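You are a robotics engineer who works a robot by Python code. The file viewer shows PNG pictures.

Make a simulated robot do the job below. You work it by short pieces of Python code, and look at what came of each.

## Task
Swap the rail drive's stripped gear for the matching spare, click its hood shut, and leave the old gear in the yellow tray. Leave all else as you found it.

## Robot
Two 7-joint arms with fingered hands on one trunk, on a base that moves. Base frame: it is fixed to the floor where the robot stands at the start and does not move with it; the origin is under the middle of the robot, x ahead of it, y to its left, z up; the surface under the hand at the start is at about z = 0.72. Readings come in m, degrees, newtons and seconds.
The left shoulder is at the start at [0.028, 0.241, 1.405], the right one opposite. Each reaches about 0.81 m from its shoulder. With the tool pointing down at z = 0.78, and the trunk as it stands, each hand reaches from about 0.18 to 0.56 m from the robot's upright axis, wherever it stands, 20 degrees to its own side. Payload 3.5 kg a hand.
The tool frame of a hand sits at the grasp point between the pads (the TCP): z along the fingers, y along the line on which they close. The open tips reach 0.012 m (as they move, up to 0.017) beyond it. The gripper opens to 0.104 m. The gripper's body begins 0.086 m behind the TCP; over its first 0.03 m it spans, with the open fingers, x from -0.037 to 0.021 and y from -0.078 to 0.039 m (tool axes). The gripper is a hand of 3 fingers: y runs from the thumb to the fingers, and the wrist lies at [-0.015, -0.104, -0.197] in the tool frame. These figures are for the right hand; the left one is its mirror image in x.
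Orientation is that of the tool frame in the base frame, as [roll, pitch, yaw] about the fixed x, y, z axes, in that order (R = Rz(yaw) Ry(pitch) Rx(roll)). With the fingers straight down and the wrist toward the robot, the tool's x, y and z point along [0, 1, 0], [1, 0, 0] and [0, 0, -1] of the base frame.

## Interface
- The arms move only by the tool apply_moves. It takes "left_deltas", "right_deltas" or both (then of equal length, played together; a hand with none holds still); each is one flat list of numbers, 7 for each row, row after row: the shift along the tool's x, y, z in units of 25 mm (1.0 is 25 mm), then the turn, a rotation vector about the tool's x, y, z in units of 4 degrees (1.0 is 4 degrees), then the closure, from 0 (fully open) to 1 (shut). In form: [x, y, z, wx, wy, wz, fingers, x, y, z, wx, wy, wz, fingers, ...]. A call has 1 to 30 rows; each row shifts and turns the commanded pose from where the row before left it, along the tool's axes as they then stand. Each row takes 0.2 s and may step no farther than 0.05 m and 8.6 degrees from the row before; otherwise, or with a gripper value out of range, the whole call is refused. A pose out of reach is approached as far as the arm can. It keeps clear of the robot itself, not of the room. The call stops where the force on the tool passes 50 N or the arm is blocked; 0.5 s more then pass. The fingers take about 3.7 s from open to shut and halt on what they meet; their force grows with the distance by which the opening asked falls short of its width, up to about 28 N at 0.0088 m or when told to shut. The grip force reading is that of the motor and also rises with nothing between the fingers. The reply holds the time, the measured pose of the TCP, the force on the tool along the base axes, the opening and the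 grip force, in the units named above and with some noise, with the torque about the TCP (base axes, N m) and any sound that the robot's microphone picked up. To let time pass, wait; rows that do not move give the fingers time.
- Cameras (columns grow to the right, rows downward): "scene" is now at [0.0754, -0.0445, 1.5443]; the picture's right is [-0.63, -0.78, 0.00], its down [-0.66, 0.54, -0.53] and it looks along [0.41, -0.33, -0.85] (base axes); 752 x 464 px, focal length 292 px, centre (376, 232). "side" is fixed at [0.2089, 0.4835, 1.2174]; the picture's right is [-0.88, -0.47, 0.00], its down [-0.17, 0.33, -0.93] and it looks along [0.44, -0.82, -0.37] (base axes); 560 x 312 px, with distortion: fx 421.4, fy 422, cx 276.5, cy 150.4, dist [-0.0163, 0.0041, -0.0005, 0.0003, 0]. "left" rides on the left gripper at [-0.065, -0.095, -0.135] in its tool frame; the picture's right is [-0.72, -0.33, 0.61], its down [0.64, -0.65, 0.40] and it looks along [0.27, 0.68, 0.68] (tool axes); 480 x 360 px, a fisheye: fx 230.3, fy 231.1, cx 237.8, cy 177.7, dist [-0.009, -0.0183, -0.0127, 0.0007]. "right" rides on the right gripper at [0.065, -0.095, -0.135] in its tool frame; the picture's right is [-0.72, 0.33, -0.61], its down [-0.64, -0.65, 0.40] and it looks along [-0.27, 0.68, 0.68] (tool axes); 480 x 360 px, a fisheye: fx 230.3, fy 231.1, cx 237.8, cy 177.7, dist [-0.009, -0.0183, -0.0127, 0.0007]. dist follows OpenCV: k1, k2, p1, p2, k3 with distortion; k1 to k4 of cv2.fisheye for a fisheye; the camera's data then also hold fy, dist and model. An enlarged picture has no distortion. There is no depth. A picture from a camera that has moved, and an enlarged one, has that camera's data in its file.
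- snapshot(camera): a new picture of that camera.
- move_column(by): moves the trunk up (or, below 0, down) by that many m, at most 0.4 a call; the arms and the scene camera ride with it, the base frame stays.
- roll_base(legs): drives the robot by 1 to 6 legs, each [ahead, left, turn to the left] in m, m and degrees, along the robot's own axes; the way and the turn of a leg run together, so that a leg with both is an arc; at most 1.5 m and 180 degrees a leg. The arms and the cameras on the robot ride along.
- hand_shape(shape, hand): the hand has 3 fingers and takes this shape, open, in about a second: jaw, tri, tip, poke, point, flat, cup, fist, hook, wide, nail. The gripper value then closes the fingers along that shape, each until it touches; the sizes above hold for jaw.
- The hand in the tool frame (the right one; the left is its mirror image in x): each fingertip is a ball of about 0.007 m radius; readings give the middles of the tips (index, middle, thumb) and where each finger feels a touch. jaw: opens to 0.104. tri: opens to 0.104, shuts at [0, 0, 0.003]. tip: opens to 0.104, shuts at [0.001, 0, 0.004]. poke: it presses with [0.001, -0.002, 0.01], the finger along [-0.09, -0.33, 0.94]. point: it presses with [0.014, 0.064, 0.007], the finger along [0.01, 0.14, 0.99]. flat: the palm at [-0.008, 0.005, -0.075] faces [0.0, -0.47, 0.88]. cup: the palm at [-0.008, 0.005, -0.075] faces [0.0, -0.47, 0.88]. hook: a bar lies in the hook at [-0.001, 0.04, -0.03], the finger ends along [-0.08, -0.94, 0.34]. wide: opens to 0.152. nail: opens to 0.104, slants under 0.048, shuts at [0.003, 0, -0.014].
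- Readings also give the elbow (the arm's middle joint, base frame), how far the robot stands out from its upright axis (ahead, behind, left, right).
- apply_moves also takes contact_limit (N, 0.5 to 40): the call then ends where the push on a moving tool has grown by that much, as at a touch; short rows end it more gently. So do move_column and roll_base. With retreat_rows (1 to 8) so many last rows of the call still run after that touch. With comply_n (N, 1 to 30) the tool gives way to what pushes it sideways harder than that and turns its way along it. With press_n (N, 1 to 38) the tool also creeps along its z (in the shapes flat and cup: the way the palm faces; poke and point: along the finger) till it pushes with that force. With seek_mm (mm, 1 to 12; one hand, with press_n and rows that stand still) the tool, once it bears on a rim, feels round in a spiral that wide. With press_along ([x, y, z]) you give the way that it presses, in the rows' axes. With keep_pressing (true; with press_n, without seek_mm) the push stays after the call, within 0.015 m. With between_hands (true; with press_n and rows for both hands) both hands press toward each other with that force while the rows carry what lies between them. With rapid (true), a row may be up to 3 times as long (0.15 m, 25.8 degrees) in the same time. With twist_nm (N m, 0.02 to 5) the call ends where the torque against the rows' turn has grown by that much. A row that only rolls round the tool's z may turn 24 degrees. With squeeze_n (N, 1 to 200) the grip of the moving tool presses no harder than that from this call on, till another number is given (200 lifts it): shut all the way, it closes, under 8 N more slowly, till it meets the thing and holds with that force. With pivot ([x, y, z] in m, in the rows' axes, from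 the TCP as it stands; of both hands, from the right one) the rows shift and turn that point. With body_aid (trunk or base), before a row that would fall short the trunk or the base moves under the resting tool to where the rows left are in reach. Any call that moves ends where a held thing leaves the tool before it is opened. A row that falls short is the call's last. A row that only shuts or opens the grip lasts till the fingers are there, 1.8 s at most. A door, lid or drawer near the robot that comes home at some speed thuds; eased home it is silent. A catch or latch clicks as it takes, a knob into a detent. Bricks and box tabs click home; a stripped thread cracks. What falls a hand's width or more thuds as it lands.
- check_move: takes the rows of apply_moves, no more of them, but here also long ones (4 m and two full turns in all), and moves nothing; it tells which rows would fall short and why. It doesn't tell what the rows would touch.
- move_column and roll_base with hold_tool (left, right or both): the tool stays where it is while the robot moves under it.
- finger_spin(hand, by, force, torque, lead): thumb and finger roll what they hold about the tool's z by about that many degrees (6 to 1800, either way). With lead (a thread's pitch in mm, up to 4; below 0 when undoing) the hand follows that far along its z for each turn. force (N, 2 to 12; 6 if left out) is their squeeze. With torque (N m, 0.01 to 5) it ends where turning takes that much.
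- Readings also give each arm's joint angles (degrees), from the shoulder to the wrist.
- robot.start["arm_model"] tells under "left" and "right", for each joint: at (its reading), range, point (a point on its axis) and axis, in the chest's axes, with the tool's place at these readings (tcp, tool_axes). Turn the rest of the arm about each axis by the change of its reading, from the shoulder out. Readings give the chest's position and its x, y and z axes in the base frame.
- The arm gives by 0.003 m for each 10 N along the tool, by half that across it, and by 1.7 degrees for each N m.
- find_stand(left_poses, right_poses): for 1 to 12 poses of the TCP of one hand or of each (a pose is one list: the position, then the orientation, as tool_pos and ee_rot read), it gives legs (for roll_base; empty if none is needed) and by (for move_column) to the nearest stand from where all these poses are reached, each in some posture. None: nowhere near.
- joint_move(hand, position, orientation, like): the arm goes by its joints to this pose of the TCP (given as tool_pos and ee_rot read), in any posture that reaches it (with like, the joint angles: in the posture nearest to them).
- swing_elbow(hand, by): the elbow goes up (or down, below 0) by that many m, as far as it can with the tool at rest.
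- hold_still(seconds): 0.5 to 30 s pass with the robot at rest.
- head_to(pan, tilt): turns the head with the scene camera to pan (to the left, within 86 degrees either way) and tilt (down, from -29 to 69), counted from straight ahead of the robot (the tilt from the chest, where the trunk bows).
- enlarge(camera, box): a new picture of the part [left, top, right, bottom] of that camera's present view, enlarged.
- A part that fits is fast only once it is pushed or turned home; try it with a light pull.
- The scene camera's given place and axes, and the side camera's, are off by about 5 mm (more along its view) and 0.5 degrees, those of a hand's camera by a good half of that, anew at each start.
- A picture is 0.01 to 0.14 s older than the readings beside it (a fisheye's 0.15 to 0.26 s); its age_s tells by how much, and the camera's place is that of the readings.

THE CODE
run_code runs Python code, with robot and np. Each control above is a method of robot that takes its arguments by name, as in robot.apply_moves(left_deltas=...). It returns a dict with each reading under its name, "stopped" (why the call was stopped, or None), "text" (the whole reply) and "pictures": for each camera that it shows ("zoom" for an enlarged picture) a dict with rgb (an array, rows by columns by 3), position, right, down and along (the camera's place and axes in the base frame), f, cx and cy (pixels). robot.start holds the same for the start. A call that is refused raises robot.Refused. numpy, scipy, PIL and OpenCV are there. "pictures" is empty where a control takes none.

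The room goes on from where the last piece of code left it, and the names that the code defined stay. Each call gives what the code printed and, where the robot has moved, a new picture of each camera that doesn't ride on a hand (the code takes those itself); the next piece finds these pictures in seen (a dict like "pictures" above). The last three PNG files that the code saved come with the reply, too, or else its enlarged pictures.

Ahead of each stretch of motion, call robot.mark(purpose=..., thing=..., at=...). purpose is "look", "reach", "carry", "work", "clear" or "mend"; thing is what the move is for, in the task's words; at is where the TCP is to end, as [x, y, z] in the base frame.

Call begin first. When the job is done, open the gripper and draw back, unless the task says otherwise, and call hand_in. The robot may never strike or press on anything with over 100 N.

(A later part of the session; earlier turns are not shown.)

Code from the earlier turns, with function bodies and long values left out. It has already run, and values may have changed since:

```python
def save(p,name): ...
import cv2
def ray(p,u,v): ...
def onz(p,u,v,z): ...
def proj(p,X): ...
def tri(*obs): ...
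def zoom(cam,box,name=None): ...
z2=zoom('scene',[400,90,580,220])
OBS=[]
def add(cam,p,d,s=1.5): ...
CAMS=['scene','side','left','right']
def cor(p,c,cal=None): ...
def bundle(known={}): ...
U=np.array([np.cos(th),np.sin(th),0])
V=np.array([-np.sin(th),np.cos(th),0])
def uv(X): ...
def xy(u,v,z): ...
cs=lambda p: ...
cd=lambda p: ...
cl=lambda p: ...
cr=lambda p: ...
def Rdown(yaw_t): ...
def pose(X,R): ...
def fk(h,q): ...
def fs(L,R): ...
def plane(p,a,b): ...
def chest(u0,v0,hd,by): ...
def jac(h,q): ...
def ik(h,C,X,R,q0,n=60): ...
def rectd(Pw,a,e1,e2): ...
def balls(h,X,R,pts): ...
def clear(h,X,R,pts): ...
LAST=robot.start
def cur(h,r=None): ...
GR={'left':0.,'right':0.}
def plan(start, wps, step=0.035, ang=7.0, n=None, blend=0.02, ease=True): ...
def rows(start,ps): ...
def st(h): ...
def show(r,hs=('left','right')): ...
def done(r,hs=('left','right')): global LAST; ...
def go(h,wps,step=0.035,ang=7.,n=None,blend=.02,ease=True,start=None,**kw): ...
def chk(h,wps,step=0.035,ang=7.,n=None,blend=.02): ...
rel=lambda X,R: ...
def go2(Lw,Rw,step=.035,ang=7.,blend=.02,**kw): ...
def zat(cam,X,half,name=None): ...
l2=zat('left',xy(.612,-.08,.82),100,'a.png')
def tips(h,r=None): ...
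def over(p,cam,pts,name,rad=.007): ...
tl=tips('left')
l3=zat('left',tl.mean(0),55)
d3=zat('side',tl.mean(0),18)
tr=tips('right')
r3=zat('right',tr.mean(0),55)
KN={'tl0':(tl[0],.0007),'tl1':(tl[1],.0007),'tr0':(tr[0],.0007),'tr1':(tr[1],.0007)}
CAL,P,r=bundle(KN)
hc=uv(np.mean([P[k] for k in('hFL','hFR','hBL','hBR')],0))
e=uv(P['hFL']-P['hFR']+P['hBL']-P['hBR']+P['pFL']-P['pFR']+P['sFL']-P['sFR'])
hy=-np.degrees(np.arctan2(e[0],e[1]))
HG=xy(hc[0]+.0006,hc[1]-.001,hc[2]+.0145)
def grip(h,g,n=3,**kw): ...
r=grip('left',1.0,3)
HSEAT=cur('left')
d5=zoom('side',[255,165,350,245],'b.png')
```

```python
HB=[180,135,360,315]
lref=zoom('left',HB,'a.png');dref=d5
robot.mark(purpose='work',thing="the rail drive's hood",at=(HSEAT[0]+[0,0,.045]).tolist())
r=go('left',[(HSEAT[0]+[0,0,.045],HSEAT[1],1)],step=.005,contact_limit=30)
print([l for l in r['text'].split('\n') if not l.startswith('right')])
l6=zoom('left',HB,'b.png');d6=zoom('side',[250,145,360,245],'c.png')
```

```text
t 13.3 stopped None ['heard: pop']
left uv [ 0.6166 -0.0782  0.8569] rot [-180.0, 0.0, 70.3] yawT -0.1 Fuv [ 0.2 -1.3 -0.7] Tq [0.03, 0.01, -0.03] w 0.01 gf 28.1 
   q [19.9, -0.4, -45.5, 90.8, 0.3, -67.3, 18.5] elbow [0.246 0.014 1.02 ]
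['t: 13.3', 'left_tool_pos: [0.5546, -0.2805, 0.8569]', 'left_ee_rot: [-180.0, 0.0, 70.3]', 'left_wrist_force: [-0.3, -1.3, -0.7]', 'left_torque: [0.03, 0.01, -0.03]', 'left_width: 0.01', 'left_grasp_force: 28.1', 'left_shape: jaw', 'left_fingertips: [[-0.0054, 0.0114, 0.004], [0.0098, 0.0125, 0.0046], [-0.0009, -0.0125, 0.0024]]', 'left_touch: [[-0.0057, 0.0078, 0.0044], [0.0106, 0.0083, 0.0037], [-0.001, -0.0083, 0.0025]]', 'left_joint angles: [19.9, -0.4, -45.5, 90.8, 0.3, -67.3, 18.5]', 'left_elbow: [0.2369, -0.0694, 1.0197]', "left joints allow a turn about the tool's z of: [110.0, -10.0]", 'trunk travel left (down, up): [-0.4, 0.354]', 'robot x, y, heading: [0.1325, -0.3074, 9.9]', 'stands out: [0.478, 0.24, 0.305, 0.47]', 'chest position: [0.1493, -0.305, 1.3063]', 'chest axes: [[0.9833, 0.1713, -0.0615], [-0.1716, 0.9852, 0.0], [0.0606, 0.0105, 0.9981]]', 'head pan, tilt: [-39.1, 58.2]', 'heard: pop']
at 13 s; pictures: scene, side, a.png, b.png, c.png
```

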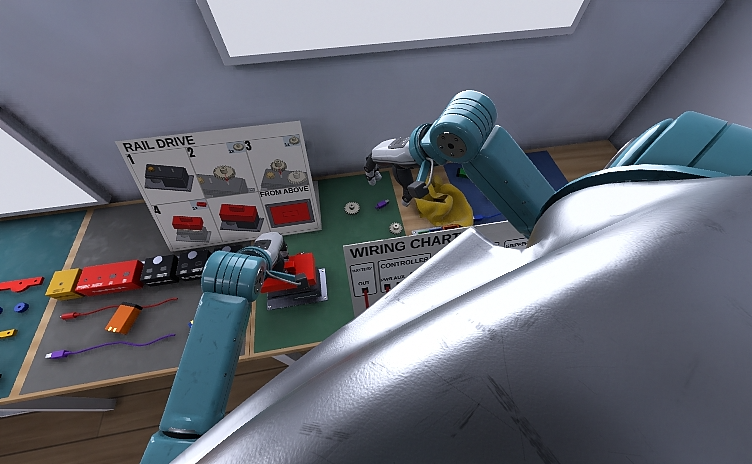

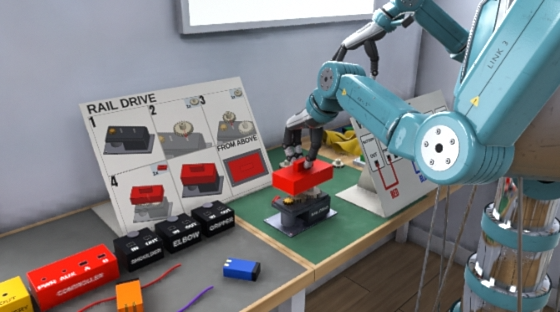

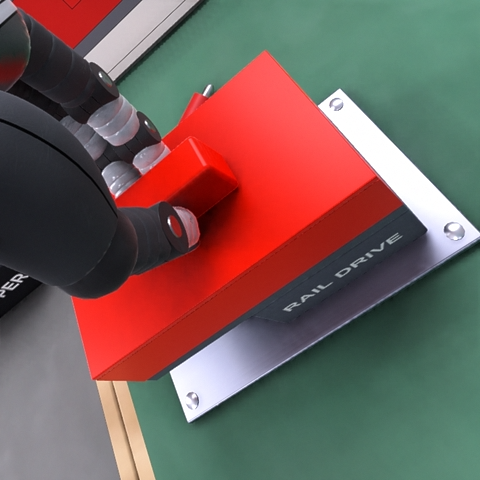

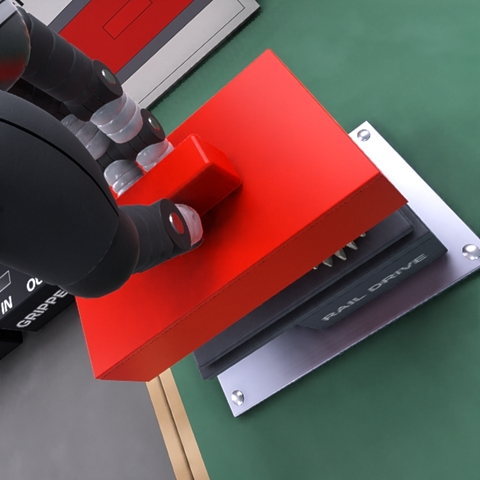

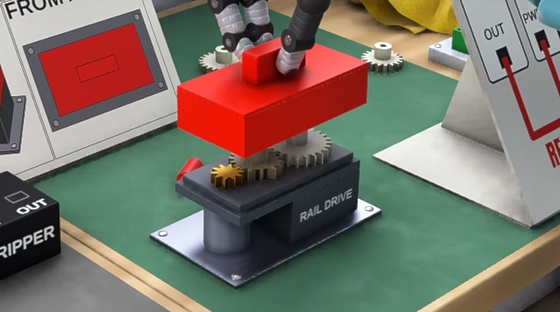

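```python
HP=xy(.62,.13,.87)
robot.mark(purpose='carry',thing="the rail drive's hood",at=HP.tolist())
r=go('left',[(HP,HSEAT[1],1)],step=.03)
s7=zat('scene',xy(.615,-.08,.775),19,'a.png');d7=zat('side',xy(.615,-.08,.775),19,'b.png');l7=zat('left',xy(.615,-.08,.775),40,'c.png')
```

```text
t 15.5 stopped None []
left uv [0.6187 0.1285 0.87  ] rot [-180.0, 0.0, 70.2] yawT -0.2 Fuv [ 0.1  0.9 -1.2] Tq [0.03, -0.03, 0.02] w 0.0099 gf 27.9 
   q [32.6, 21.6, -38.4, 84.0, 31.7, -58.5, 3.5] elbow [0.236 0.141 1.062]
at 16 s; pictures: scene, side, a.png, b.png, c.png
```

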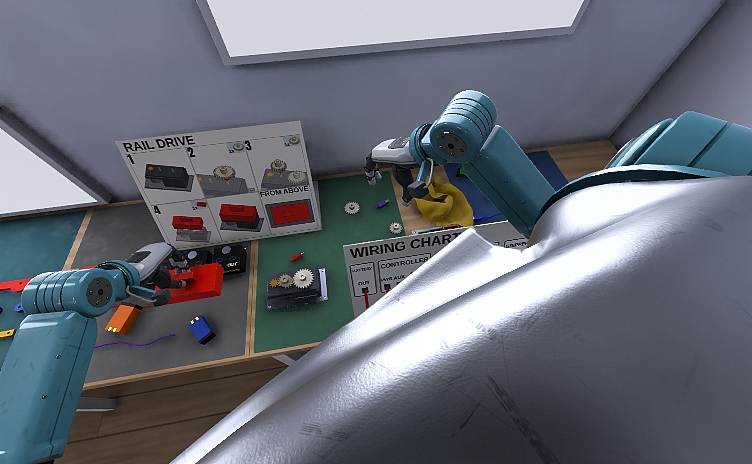

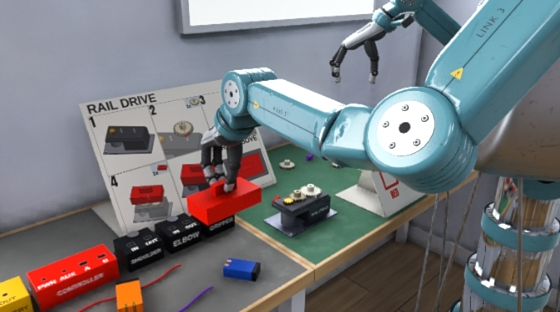

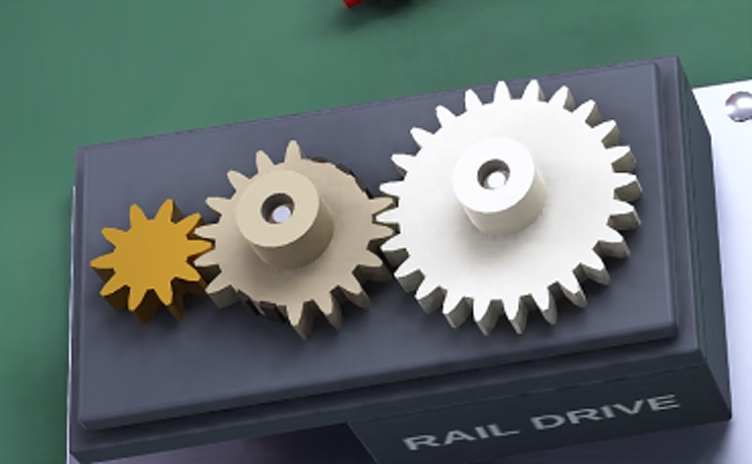

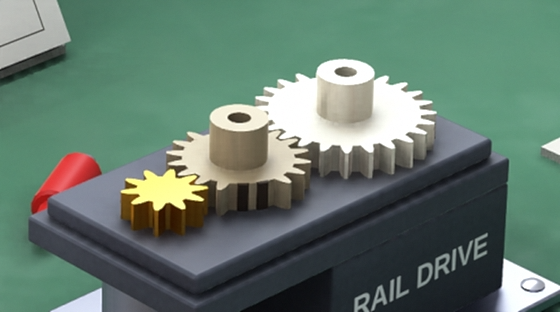

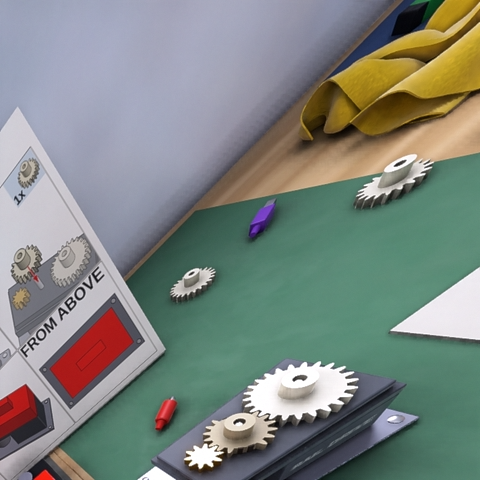

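```python
add('scene',s7,dict(old=(278,207.5),big=(493,174),sBR=(741,106)),3);add('side',d7,dict(old=(238.5,117.5),big=(345,71.5),sFR=(536,276)),2);add('left',l7,dict(old=(238.5,422),big=(298.5,378),gB=(400,163),gA=(191,273),cfoot=(390,331),rBR=(164,351)),2)
s8=zat('scene',P['gB'],10)
CAL,P,r=bundle(KN)
print([(o[0],o[2],x.round(1)) for o,x in zip(OBS,r) if np.abs(x).max()>1.3])
for n in('old','big','gA','gB','cfoot','hFL','hBR'):print(n,uv(P[n]))
def rect(p,X,half=.03,N=480):
    a=np.linspace(half,-half,N);uu,vv=np.meshgrid(a,a,indexing='ij')
    W=X+uu.reshape(-1,1)*U+vv.reshape(-1,1)*V;m=proj(p,W).astype(np.float32).reshape(N,N,2)
    return cv2.remap(p['rgb'],m[...,0],m[...,1],cv2.INTER_CUBIC)
save(rect(cs(s7),P['old']-[0,0,.012]-.012*V,.06,720),'a.png')
save(s8,'b.png')
def teeth(p,c_uv,ztop,tipsuv,N):
    Q=np.array([uv(onz(p,*t,ztop-.012))[:2] for t in tipsuv])
    A=np.c_[2*Q,np.ones(len(Q))];s=np.linalg.lstsq(A,(Q**2).sum(1),rcond=None)[0];c=s[:2];R=np.sqrt(s[2]+c@c)
    a=np.degrees(np.arctan2(*(Q-c).T[::-1]));m=np.exp(1j*np.radians(a*N)).mean()
    print('c',c,'hub',None if c_uv is None else uv(onz(p,*c_uv,ztop))[:2],'OD',round(2*R,4),'ang',np.sort(a).round(0),'phase',round(np.degrees(np.angle(m))/N,1),'fit',abs(m).round(2));return np.degrees(np.angle(m))/N
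zt=P['old'][2]
teeth(cs(s7),(278,207.5),zt,[(293,141),(260,151),(230,173),(206,201),(195,232),(195,263),(208,291),(296,325),(330,314),(361,293),(383,264),(395,232),(394,200)],18)
teeth(cs(s7),None,zt,[(169,201),(135,205),(103,230),(91,264),(101,294),(131,310),(167,304),(198,279),(210,246),(200,216)],10)
teeth(cs(s7),(493,174),zt,[(535,81),(502,82),(470,90),(440,107),(413,130),(393,157),(381,187),(378,218),(383,248),(396,276),(417,298),(446,313),(479,321),(512,320),(546,311),(577,293),(604,270),(624,241),(635,211),(637,179),(631,150),(616,123),(595,102),(567,87)],24)
```

```text
[('right', 'hFR', array([1.3, 0.2])), ('left', 'hFL', array([-1.3, -0.6])), ('left', 'pFL', array([-0.3,  1.3])), ('left', 'cfoot', array([0.1, 1.3])), ('left', 'pFL', array([ 0. , -1.5])), ('left', 'sFL', array([ 0.6, -1.3])), ('side', 'sFR', array([-0.3,  2.1])), ('left', 'old', array([ 1.9, -0.4])), ('left', 'big', array([ 2. , -0.1])), ('left', 'rBR', array([ 1.3, -0.4]))]
old [ 0.6169 -0.0645  0.7905]
big [ 0.617  -0.1065  0.7904]
gA [ 0.8473 -0.2522  0.7368]
gB [ 0.7535 -0.3691  0.7365]
cfoot [ 0.6352 -0.2178  0.7191]
hFL [ 0.5828 -0.0166  0.7973]
hBR [ 0.6483 -0.1404  0.7978]
c [ 0.6167 -0.0646] hub [ 0.6169 -0.0644] OD 0.0397 ang [-160. -140. -120. -100.  -80.    1.   20.   41.   61.   81.  100.  120.  180.] phase 0.2 fit 0.99
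c [ 0.6165 -0.0361] hub None OD 0.0233 ang [-163. -126.  -91.  -56.  -18.   16.   54.   90.  125.  162.] phase 17.4 fit 0.99
c [ 0.6166 -0.1067] hub [ 0.6169 -0.1064] OD 0.0517 ang [-165. -150. -135. -120. -105.  -90.  -76.  -60.  -45.  -30.  -15.    0.   15.   30.   45.   60.   75.   90.  104.  120.  134.  150.  165.  180.] phase -0.2 fit 0.99
at 16 s; pictures: a.png, b.png
```

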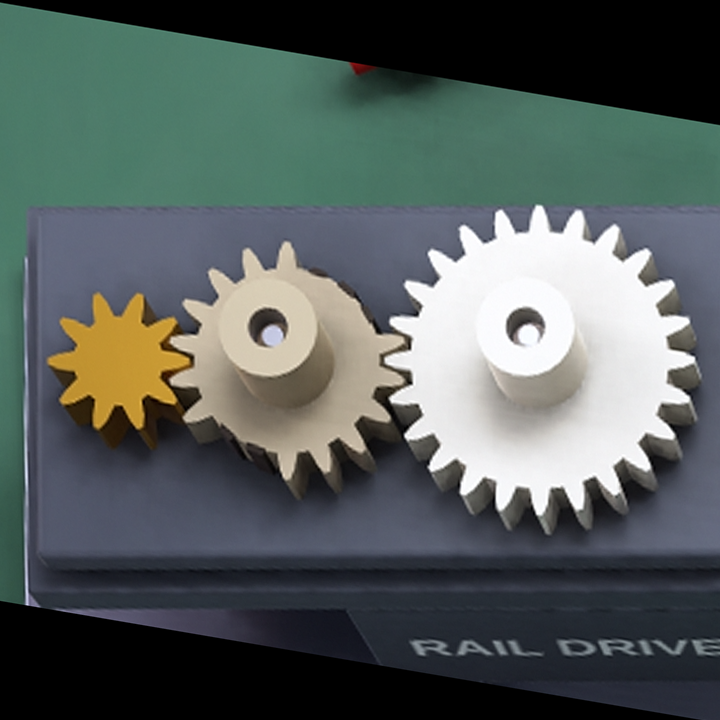

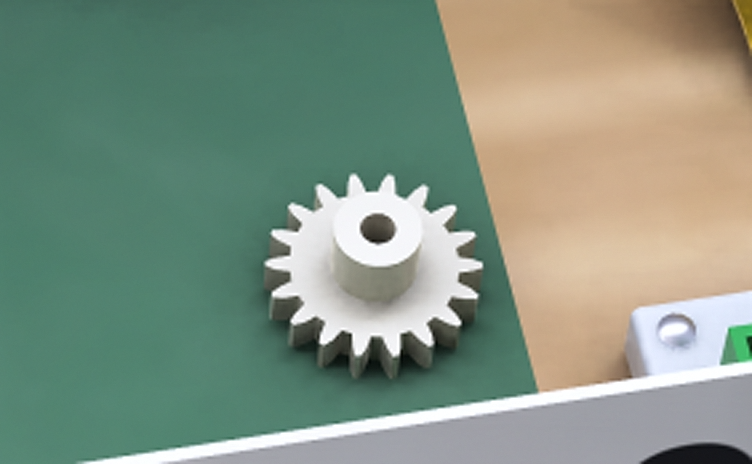

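```python
Btips=[(353,175),(391,175),(427,185),(456,206),(476,233),(483,265),(478,297),(460,325),(432,346),(396,357),(357,356),(321,344),(291,322),(271,295),(265,263),(271,231),(289,204),(318,184)]
phB=teeth(cs(s8),(378,228),P['gB'][2],Btips,18)
def sim(h,wps,**kw):
    C=(np.array(LAST['chest position']),np.array(LAST['chest axes']).T);q=LAST[h+'_joint angles']
    for X,R,g in plan(st(h),wps,**kw):
        q,e,pts=ik(h,C,X,R,q);print(uv(X).round(3),q.round(0),round(e,3),uv(pts[3]).round(2),clear(h,X,R,pts))
    chk(h,wps,**kw)
YD=32.;RD=Rdown(YD);OFF=np.array([-.002,.001,0])
OG=P['old']-RD@OFF
W1=[(xy(.625,-.10,.98),RD,.55),(OG+[0,0,.12],RD,.62),(OG+[0,0,.025],RD,.72)]
sim('right',W1,step=.033,blend=.025)
```

```text
c [ 0.7531 -0.3692] hub [ 0.7533 -0.3693] OD 0.0399 ang [-160. -140. -120. -100.  -80.  -60.  -41.  -21.   -0.   20.   40.   59.   80.  100.  119.  139.  159.  180.] phase -0.4 fit 1.0
[ 0.677 -0.313  0.993] [ -4.  30.   4. 139.  28. -91.  14.] 0.0 [ 0.45 -0.57  1.04] ('thumb', 0.059)
[ 0.671 -0.291  0.992] [ -0.  28.  -2. 139.  24. -93.  17.] 0.0 [ 0.46 -0.55  1.04] ('thumb', 0.055)
[ 0.664 -0.261  0.99 ] [  4.  25.  -9. 138.  17. -95.  19.] 0.0 [ 0.46 -0.53  1.03] ('thumb', 0.05)
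[ 0.657 -0.232  0.988] [  7.  21. -15. 136.  12. -97.  22.] 0.0 [ 0.47 -0.5   1.02] ('thumb', 0.045)
[ 0.65  -0.202  0.986] [ 10.  17. -21. 134.   6. -98.  24.] 0.0 [ 0.47 -0.48  1.02] ('thumb', 0.041)
[ 0.642 -0.172  0.984] [ 13.  13. -26. 131.   1. -99.  26.] 0.0 [ 0.47 -0.45  1.02] ('thumb', 0.042)
[ 0.635 -0.142  0.982] [  16.    9.  -30.  127.   -3. -100.   28.] 0.0 [ 0.47 -0.42  1.02] ('thumb', 0.058)
[ 0.629 -0.115  0.977] [ 18.   6. -34. 122.  -7. -99.  30.] 0.0 [ 0.47 -0.4   1.02] ('thumb', 0.078)
[ 0.623 -0.094  0.962] [ 18.   3. -36. 117.  -9. -96.  32.] 0.0 [ 0.46 -0.39  1.02] ('thumb', 0.093)
[ 0.619 -0.078  0.937] [ 17.   2. -38. 112. -11. -91.  34.] 0.0 [ 0.46 -0.39  1.02] ('thumb', 0.105)
[ 0.616 -0.068  0.909] [ 16.   2. -39. 107. -13. -85.  36.] 0.0 [ 0.45 -0.39  1.02] ('thumb', 0.111)
[ 0.615 -0.064  0.88 ] [ 15.   2. -40. 102. -14. -80.  38.] 0.0 [ 0.45 -0.39  1.01] ('flange', 0.103)
[ 0.615 -0.063  0.849] [ 14.   2. -41.  97. -15. -74.  40.] 0.0 [ 0.44 -0.39  1.01] ('flange', 0.086)
[ 0.615 -0.063  0.826] [ 13.   2. -41.  92. -16. -70.  42.] 0.0 [ 0.44 -0.39  1.01] ('flange', 0.077)
[ 0.615 -0.063  0.815] [ 13.   2. -41.  90. -16. -68.  42.] 0.0 [ 0.44 -0.39  1.01] ('fore', 0.073)
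every row is in reach
right fingertips at the last pose, as now bent (base frame): [[0.597, -0.252, 0.813], [0.599, -0.268, 0.813], [0.517, -0.275, 0.814]]
at 16 s; pictures: scene, side
```

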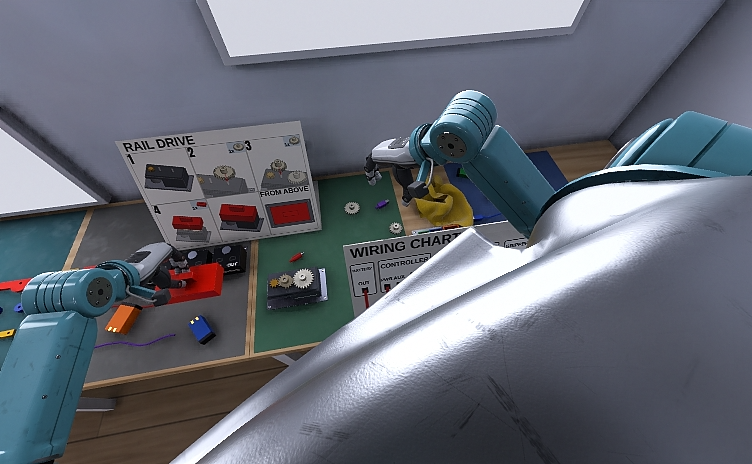

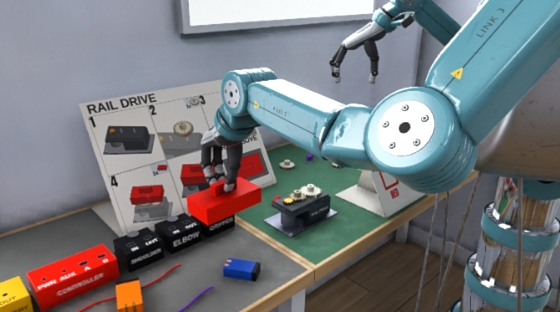

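```python
r8=zat('right',P['gB'],30,'c.png')
robot.mark(purpose='reach',thing='the stripped gear',at=OG.tolist())
r=go('right',W1,step=.033,blend=.025);print(r['right_fingertips'],r['chest position'])
tr=tips('right')
r9=zat('right',P['old']+[0,0,.008],55);over(r9,'right',list(tr)+[P['old'],P['big']],'a.png');d9=zat('side',P['old']+[0,0,.01],19);over(d9,'side',tr,'b.png')
print(proj(cr(r9),np.array([P['old'],P['big']])),proj(cr(r8),P['gB']))
```

```text
t 19.0 stopped None []
right uv [ 0.6158 -0.0648  0.8178] rot [179.8, 0.1, 102.4] yawT 32.0 Fuv [-0.3  0.2  0. ] Tq [-0.01, 0.01, 0.02] w 0.0279 gf 0.1 
   q [19.6, 8.6, -51.1, 91.0, -10.8, -70.2, 52.2] elbow [ 0.478 -0.41   1.021]
[[0.006, 0.0221, 0.0035], [-0.0104, 0.0222, 0.0033], [0.0004, -0.0226, 0.0028]] [0.1493, -0.305, 1.306]
[[231.1561 226.0527]
 [317.7645 415.2392]] [[261.4991 217.853 ]]
at 19 s; pictures: scene, side, c.png, a.png, b.png
```

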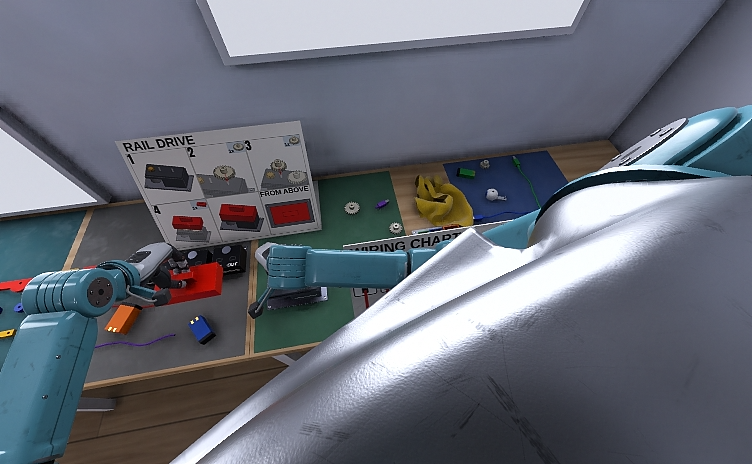

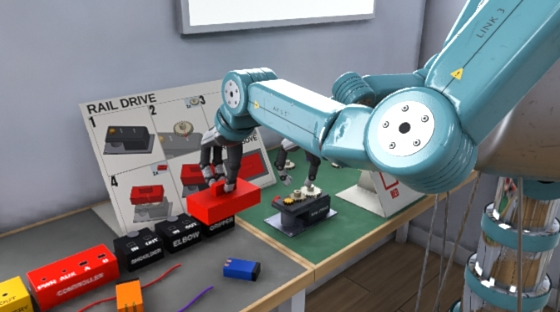

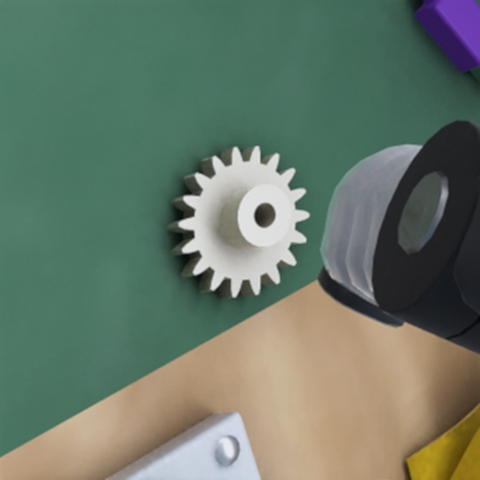

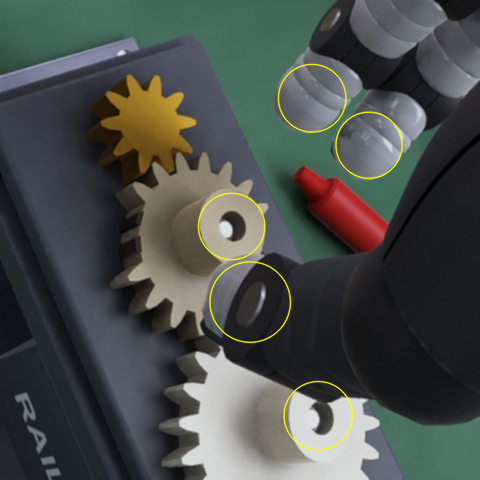

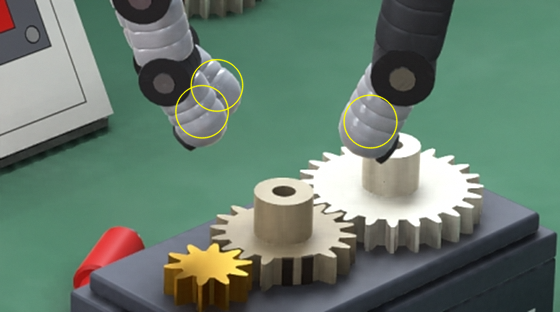

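```python
add('right',r9,dict(old=(232,226),big=(318,419)),2);add('right',r8,dict(gB=(265,215)),3)
r=go('right',[(OG+[0,0,.006],RD,.77),(OG+[0,0,-.001],RD,.77)],step=.0035,blend=.002,contact_limit=2.0);print(r['right_fingertips'],r.get('right_touch'))
r10=zat('right',P['old'],45,'a.png');d10=zat('side',P['old'],14,'b.png')
```

```text
t 21.7 stopped stopped in row 11 (right hand): the force on the tool changed by as much as was asked; the commanded pose now lies on the row's line, as far along as the tool got []
right uv [ 0.6134 -0.0637  0.792 ] rot [-179.8, -0.1, 102.4] yawT 32.0 Fuv [-0.  -0.2 -0.5] Tq [0.0, -0.03, -0.01] w 0.0234 gf 0.0 
   q [19.7, 8.0, -52.4, 85.6, -11.5, -65.8, 54.6] elbow [ 0.477 -0.406  1.019]
[[0.0058, 0.0191, 0.0033], [-0.0115, 0.0187, 0.004], [0.0005, -0.0204, 0.0033]] None
at 22 s; pictures: scene, side, a.png, b.png
```

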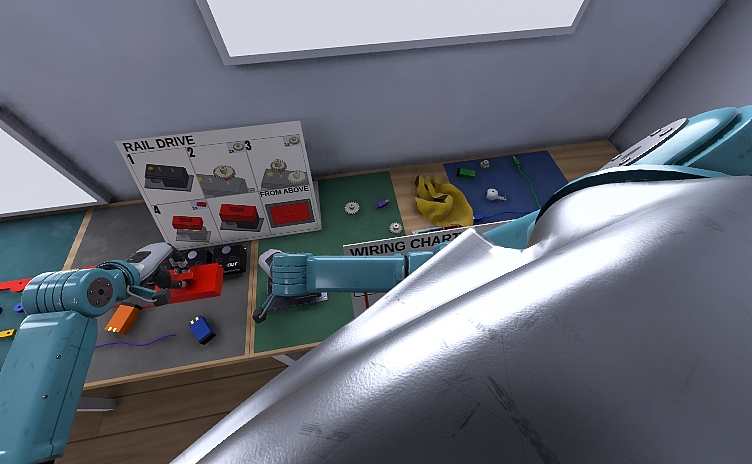

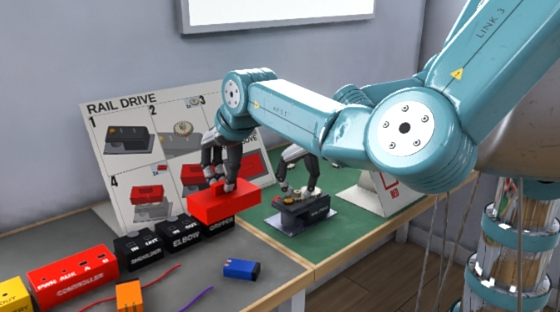

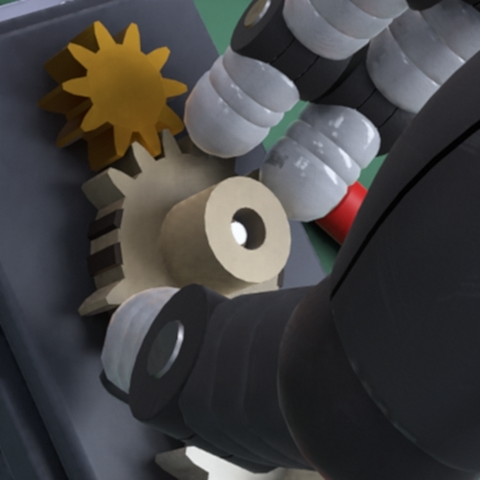

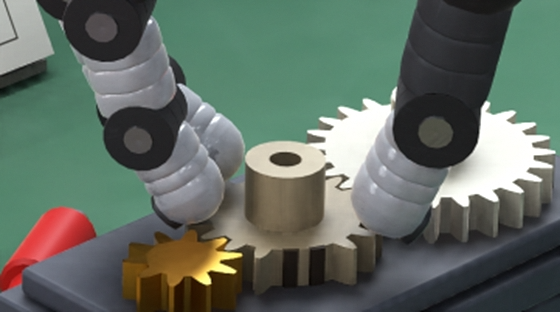

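```python
X,R=cur('right');hub=onz(cr(r10),248,228,P['old'][2]);print('hub',uv(hub),'in tool',R.T@(hub-X))
d=R.T@(hub-X)-OFF;d[2]=-.0003;print(d)
r=robot.apply_moves(right_deltas=[*(d/.025),0,0,0,.80]+[0,0,0,0,0,0,1]*3,squeeze_n=16);GR['right']=1;done(r,('right',))
print(r['right_fingertips'],r.get('right_touch'),r.get('right_mean force'))
GSEAT=cur('right')
p=robot.snapshot(camera='right')['pictures']['right'];c=proj(cr(p),GSEAT[0]+[0,0,-.008])[0];RBX=[c[0]-45,c[1]-45,c[0]+45,c[1]+45]
r11=zoom('right',RBX,'a.png');d11=zat('side',P['old'],14,'b.png')
```

```text
hub [ 0.6181 -0.0652  0.7905] in tool [-0.0037  0.0032  0.0015]
[-0.0017  0.0022 -0.0003]
t 24.1 stopped None []
right uv [ 0.6163 -0.0627  0.794 ] rot [-179.8, -0.1, 102.4] yawT 32.0 Fuv [-2.1 -1.7  0.4] Tq [0.01, 0.01, 0.0] w 0.0101 gf 16.0 
   q [20.1, 8.1, -52.2, 85.5, -11.0, -65.7, 54.2] elbow [ 0.478 -0.403  1.018]
[[0.0062, 0.0093, 0.0024], [-0.0121, 0.0059, 0.0037], [-0.0004, -0.0136, 0.002]] [[0.0018, 0.0058, 0.0023], [-0.0081, 0.0028, 0.0035], [0.0001, -0.0081, 0.0019]] [-1.56, -1.04, 0.46]
at 24 s; pictures: scene, side, a.png, b.png
```

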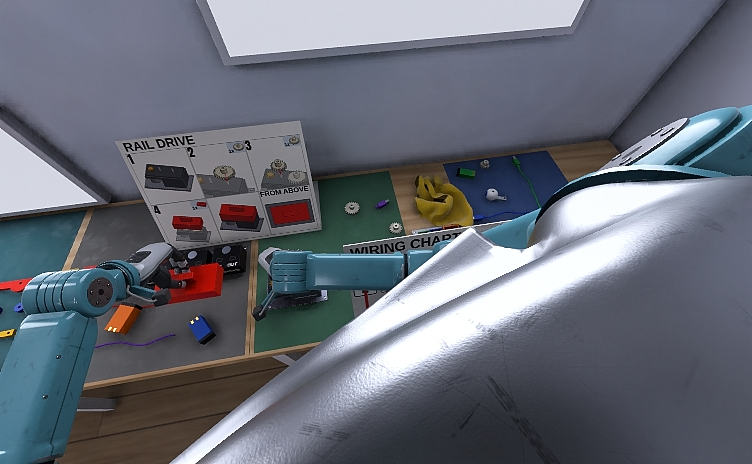

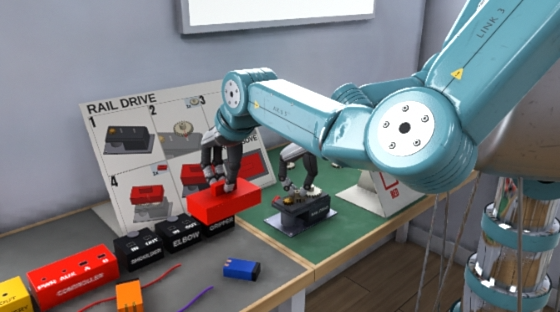

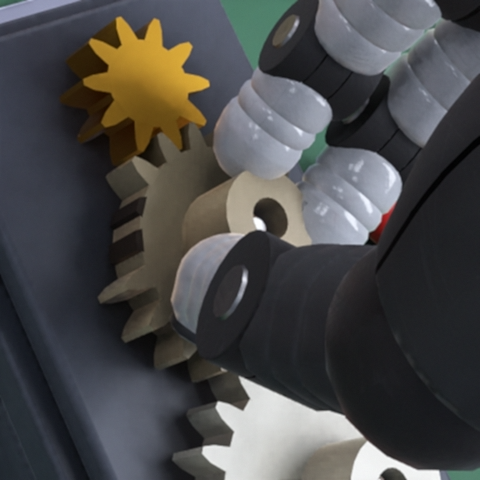

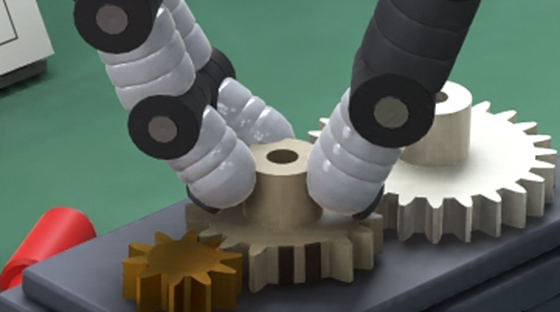

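```python
def circ(t):
    Q=np.array(t)[:,:2];s=np.linalg.solve(np.c_[2*Q,np.ones(3)],(Q**2).sum(1));return s[:2],np.sqrt(s[2]+s[:2]@s[:2])
print(circ(LAST['right_touch']));OLDREAD=LAST
up=GSEAT[0]+[0,0,.028]-GSEAT[1][:,1]*.0005
robot.mark(purpose='work',thing='the stripped gear',at=up.tolist())
r=go('right',[(up,GSEAT[1],1)],step=.004,contact_limit=15);print(r['right_fingertips'],r.get('right_touch'))
r12=zoom('right',RBX,'a.png');d12=zat('side',P['old']+[0,0,.005],19,'b.png')
```

```text
(array([-0.0016, -0.0008]), np.float64(0.007455678398319548))
t 26.4 stopped None []
right uv [ 0.6172 -0.0623  0.8224] rot [-179.8, -0.1, 102.4] yawT 32.0 Fuv [-0.3  1.1 -0.1] Tq [0.0, -0.01, 0.0] w 0.01 gf 11.5 
   q [20.4, 8.7, -51.2, 91.4, -9.7, -71.1, 52.1] elbow [ 0.481 -0.403  1.022]
[[0.0062, 0.0104, 0.0028], [-0.011, 0.0063, 0.0042], [0.0008, -0.0134, 0.0017]] [[0.0028, 0.0072, 0.0038], [-0.007, 0.0041, 0.0044], [0.0002, -0.0079, 0.0027]]
at 26 s; pictures: scene, side, a.png, b.png
```

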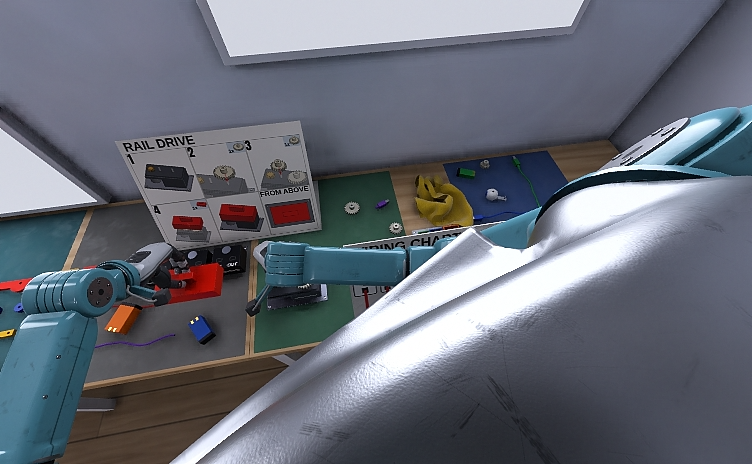

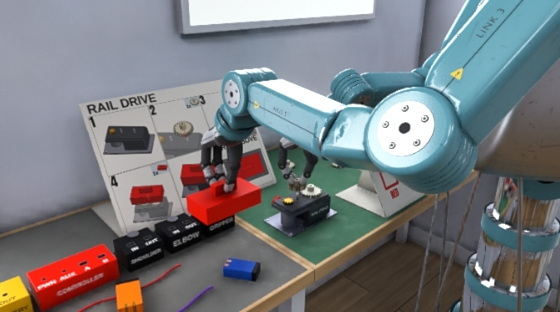

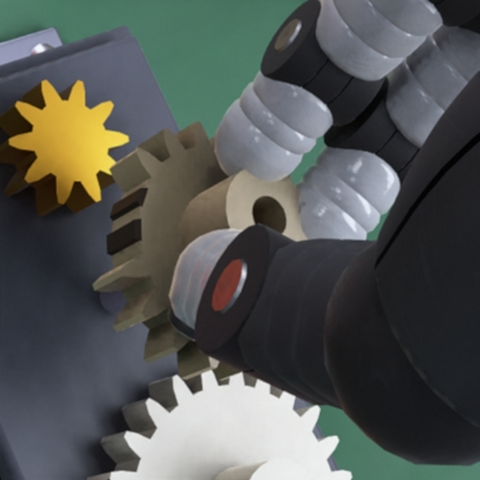

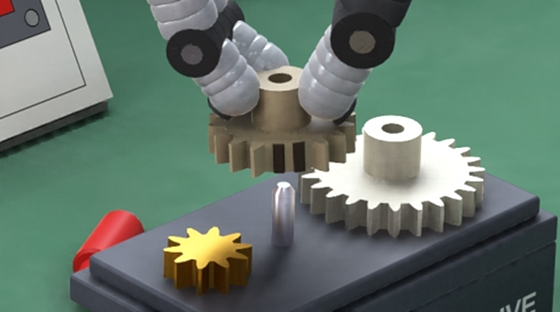

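```python
CAL,P,r=bundle(KN)
for n in('old','big','gB','cTL','cTR','cfoot'):print(n,uv(P[n]))
for q in [(456,217),(512,276),(502,292),(447,304)]: print('tray',uv(onz(cs(z2),*q,0.74)))
RT=Rdown(45)
W2=[(xy(.625,-.075,.955),RD,1),(xy(.675,-.20,.995),Rdown(35),1),(xy(.70,-.42,.995),Rdown(38),1),(xy(.675,-.70,.98),Rdown(43),1),(xy(.657,-.75,.90),RT,1),(xy(.657,-.75,.83),RT,1)]
sim('right',W2,step=.04,blend=.03)
```

```text
old [ 0.617  -0.0645  0.7905]
big [ 0.6169 -0.1068  0.7903]
gB [ 0.7538 -0.369   0.7367]
cTL [ 0.6034 -0.2185  0.933 ]
cTR [ 0.6053 -0.6393  0.9291]
cfoot [ 0.6351 -0.2178  0.7192]
tray [ 0.7089 -0.7963  0.74  ]
tray [ 0.6145 -0.8027  0.74  ]
tray [ 0.5989 -0.7799  0.74  ]
tray [ 0.6038 -0.7172  0.74  ]
[ 0.618 -0.064  0.836] [ 21.   9. -51.  94.  -9. -74.  51.] 0.0 [ 0.48 -0.41  1.02] ('fore', 0.075)
[ 0.62  -0.066  0.865] [ 22.  10. -50.  99.  -7. -79.  49.] 0.0 [ 0.49 -0.41  1.02] ('upper', 0.087)
[ 0.622 -0.07   0.903] [ 23.  10. -48. 106.  -5. -86.  47.] 0.0 [ 0.5  -0.41  1.03] ('upper', 0.082)
[ 0.626 -0.079  0.938] [ 25.  11. -47. 111.  -3. -92.  45.] 0.0 [ 0.51 -0.41  1.03] ('upper', 0.079)
[ 0.635 -0.101  0.96 ] [ 25.  14. -44. 117.   1. -95.  43.] 0.0 [ 0.52 -0.42  1.04] ('upper', 0.075)
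[ 0.648 -0.133  0.973] [ 24.  19. -39. 123.   6. -96.  41.] 0.0 [ 0.53 -0.45  1.04] ('thumb', 0.06)
[ 0.662 -0.168  0.984] [ 22.  25. -34. 127.  11. -96.  38.] 0.0 [ 0.53 -0.48  1.05] ('thumb', 0.048)
[ 0.673 -0.204  0.992] [ 19.  31. -29. 131.  17. -94.  37.] 0.0 [ 0.53 -0.51  1.06] ('thumb', 0.055)
[ 0.679 -0.242  0.995] [ 14.  38. -22. 134.  23. -91.  35.] 0.0 [ 0.53 -0.55  1.07] ('thumb', 0.061)
[ 0.684 -0.28   0.995] [  7.  45. -15. 137.  29. -86.  34.] 0.0 [ 0.52 -0.6   1.09] ('thumb', 0.065)
[ 0.689 -0.319  0.995] [ -3.  52.  -5. 138.  35. -79.  32.] 0.0 [ 0.5  -0.64  1.11] ('thumb', 0.068)
[ 0.693 -0.358  0.995] [-16.  57.   8. 137.  41. -71.  29.] 0.0 [ 0.48 -0.67  1.14] ('thumb', 0.071)
[ 0.697 -0.396  0.995] [-29.  57.  22. 136.  47. -65.  22.] 0.0 [ 0.45 -0.69  1.16] ('thumb', 0.073)
[ 0.697 -0.435  0.994] [-39.  54.  34. 134.  54. -62.  11.] 0.0 [ 0.42 -0.7   1.17] ('thumb', 0.074)
[ 0.695 -0.474  0.992] [-46.  50.  43. 131.  62. -59.   1.] 0.0 [ 0.39 -0.71  1.17] ('thumb', 0.071)
[ 0.692 -0.513  0.99 ] [-50.  46.  49. 127.  70. -58. -10.] 0.0 [ 0.37 -0.71  1.18] ('thumb', 0.067)
[ 0.688 -0.551  0.988] [-54.  44.  55. 122.  77. -58. -21.] 0.0 [ 0.35 -0.71  1.18] ('thumb', 0.064)
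[ 0.685 -0.59   0.986] [-55.  42.  59. 117.  84. -60. -32.] 0.0 [ 0.34 -0.71  1.18] ('thumb', 0.06)
[ 0.681 -0.629  0.984] [-56.  41.  62. 110.  90. -62. -42.] 0.0 [ 0.33 -0.71  1.19] ('thumb', 0.061)
[ 0.678 -0.667  0.98 ] [-56.  41.  64. 102.  95. -65. -51.] 0.0 [ 0.33 -0.71  1.19] ('thumb', 0.078)
[ 0.673 -0.699  0.968] [-55.  41.  64.  94.  98. -67. -59.] 0.0 [ 0.34 -0.71  1.18] ('thumb', 0.098)
[ 0.667 -0.723  0.942] [-53.  42.  62.  86. 100. -67. -68.] 0.0 [ 0.34 -0.71  1.18] ('tip', 0.097)
[ 0.661 -0.74   0.909] [-49.  42.  58.  78. 101. -67. -76.] 0.0 [ 0.35 -0.7   1.17] ('fing', 0.097)
[ 0.658 -0.748  0.872] [-44.  42.  53.  70. 101. -67. -83.] 0.0 [ 0.36 -0.7   1.15] ('fing', 0.098)
[ 0.657 -0.75   0.844] [-39.  42.  49.  64. 101. -66. -87.] 0.0 [ 0.37 -0.69  1.14] ('palm', 0.103)
[ 0.657 -0.75   0.83 ] [-37.  42.  47.  60. 101. -65. -90.] 0.0 [ 0.38 -0.69  1.13] ('palm', 0.103)
every row is in reach
right fingertips at the last pose, as now bent (base frame): [[0.373, -0.918, 0.826], [0.377, -0.934, 0.825], [0.354, -0.932, 0.827]]
at 26 s; pictures: scene, side
```

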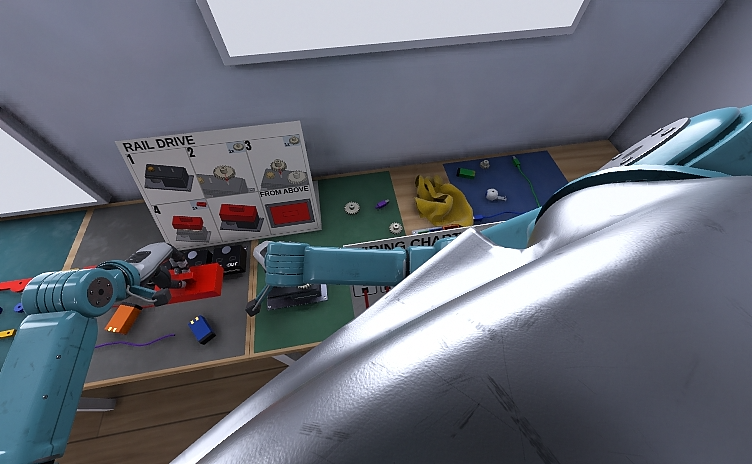

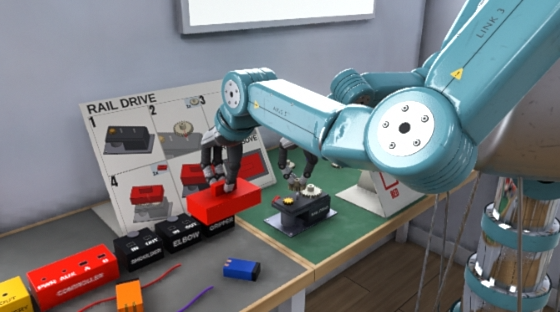

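```python
robot.mark(purpose='carry',thing='the old gear',at=xy(.657,-.75,.745).tolist())
r=go('right',W2,step=.04,blend=.03);print(r['right_fingertips'],r.get('right_touch'),r['chest position'])
R13=robot.snapshot(camera='right')['pictures']['right'];save(R13,'a.png')
r13=zat('right',xy(.657,-.74,.73),90,'b.png');s13=zat('scene',xy(.615,-.08,.775),19,'c.png')
```

```text
t 32.1 stopped None []
right uv [ 0.6561 -0.7514  0.8293] rot [179.9, 0.1, 115.3] yawT 44.9 Fuv [ 0.  -0.7 -0.4] Tq [0.0, -0.04, 0.01] w 0.0065 gf 11.7 
   q [-32.1, 38.9, 53.3, 60.0, 91.9, -70.4, -89.9] elbow [ 0.379 -0.673  1.115]
[[0.0061, 0.009, 0.0031], [-0.0116, 0.0059, 0.0045], [0.0002, -0.0141, 0.003]] [[0.0024, 0.0051, 0.003], [-0.0077, 0.0032, 0.0042], [-0.0014, -0.0094, 0.0029]] [0.1493, -0.305, 1.3062]
at 32 s; pictures: scene, side, a.png, b.png, c.png
```

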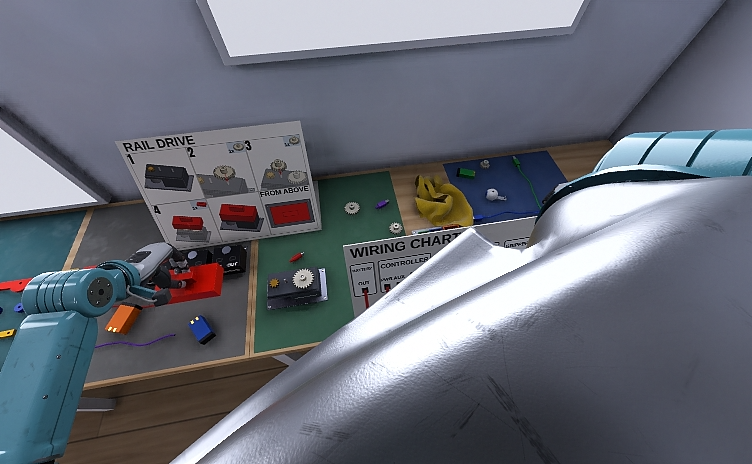

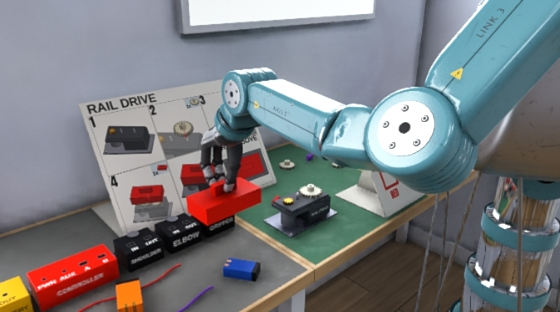

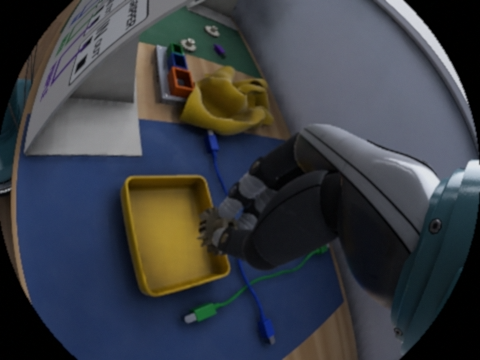

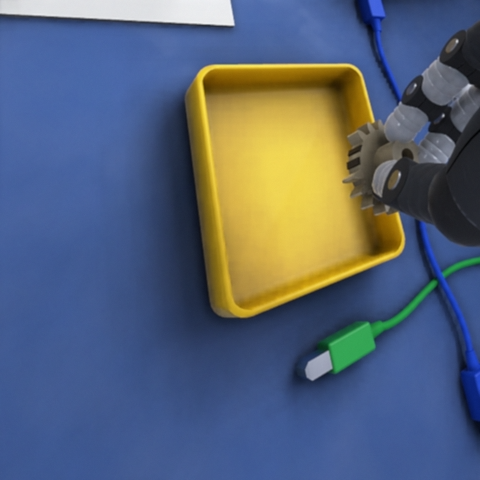

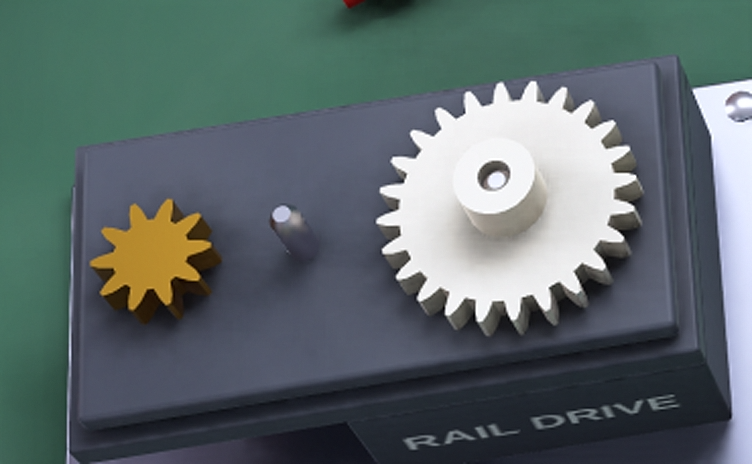

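```python
cn=np.array([uv(onz(cr(r13),*q,0.742)) for q in [(197,65),(357,65),(408,249),(231,317)]]);print(cn,cn.mean(0))
tc=cn.mean(0);assert abs(tc[0]-.657)<.02 and abs(tc[1]+.745)<.03
TP=xy(tc[0],tc[1]-.005,0)
r=go('right',[(TP+[0,0,.757],RT,1)],step=.025)
r=go('right',[(TP+[0,0,.738],RT,1)],step=.003,ease=False,contact_limit=2.0)
r14=zat('right',cur('right')[0],70,'a.png')
```

```text
[[ 0.6068 -0.6726  0.742 ]
 [ 0.707  -0.6732  0.742 ]
 [ 0.7098 -0.7955  0.742 ]
 [ 0.6068 -0.7942  0.742 ]] [ 0.6576 -0.7339  0.742 ]
t 33.5 stopped None []
right uv [ 0.6578 -0.7378  0.7571] rot [-179.9, -0.2, 115.3] yawT 44.9 Fuv [-0.1  0.4  0.4] Tq [0.02, -0.01, 0.01] w 0.0069 gf 10.9 
   q [-18.3, 39.8, 45.9, 39.6, 89.9, -67.1, -103.3] elbow [ 0.427 -0.647  1.092]
t 35.3 stopped stopped in row 6 (right hand): the force on the tool changed by as much as was asked; the commanded pose now lies on the row's line, as far along as the tool got []
right uv [ 0.6574 -0.7396  0.7456] rot [-179.9, -0.2, 115.2] yawT 44.8 Fuv [ 1.  -0.8  0.3] Tq [0.02, 0.01, 0.03] w 0.0075 gf 12.7 
   q [-14.6, 40.9, 44.9, 32.9, 89.7, -66.8, -107.6] elbow [ 0.443 -0.645  1.095]
at 35 s; pictures: scene, side, a.png
```

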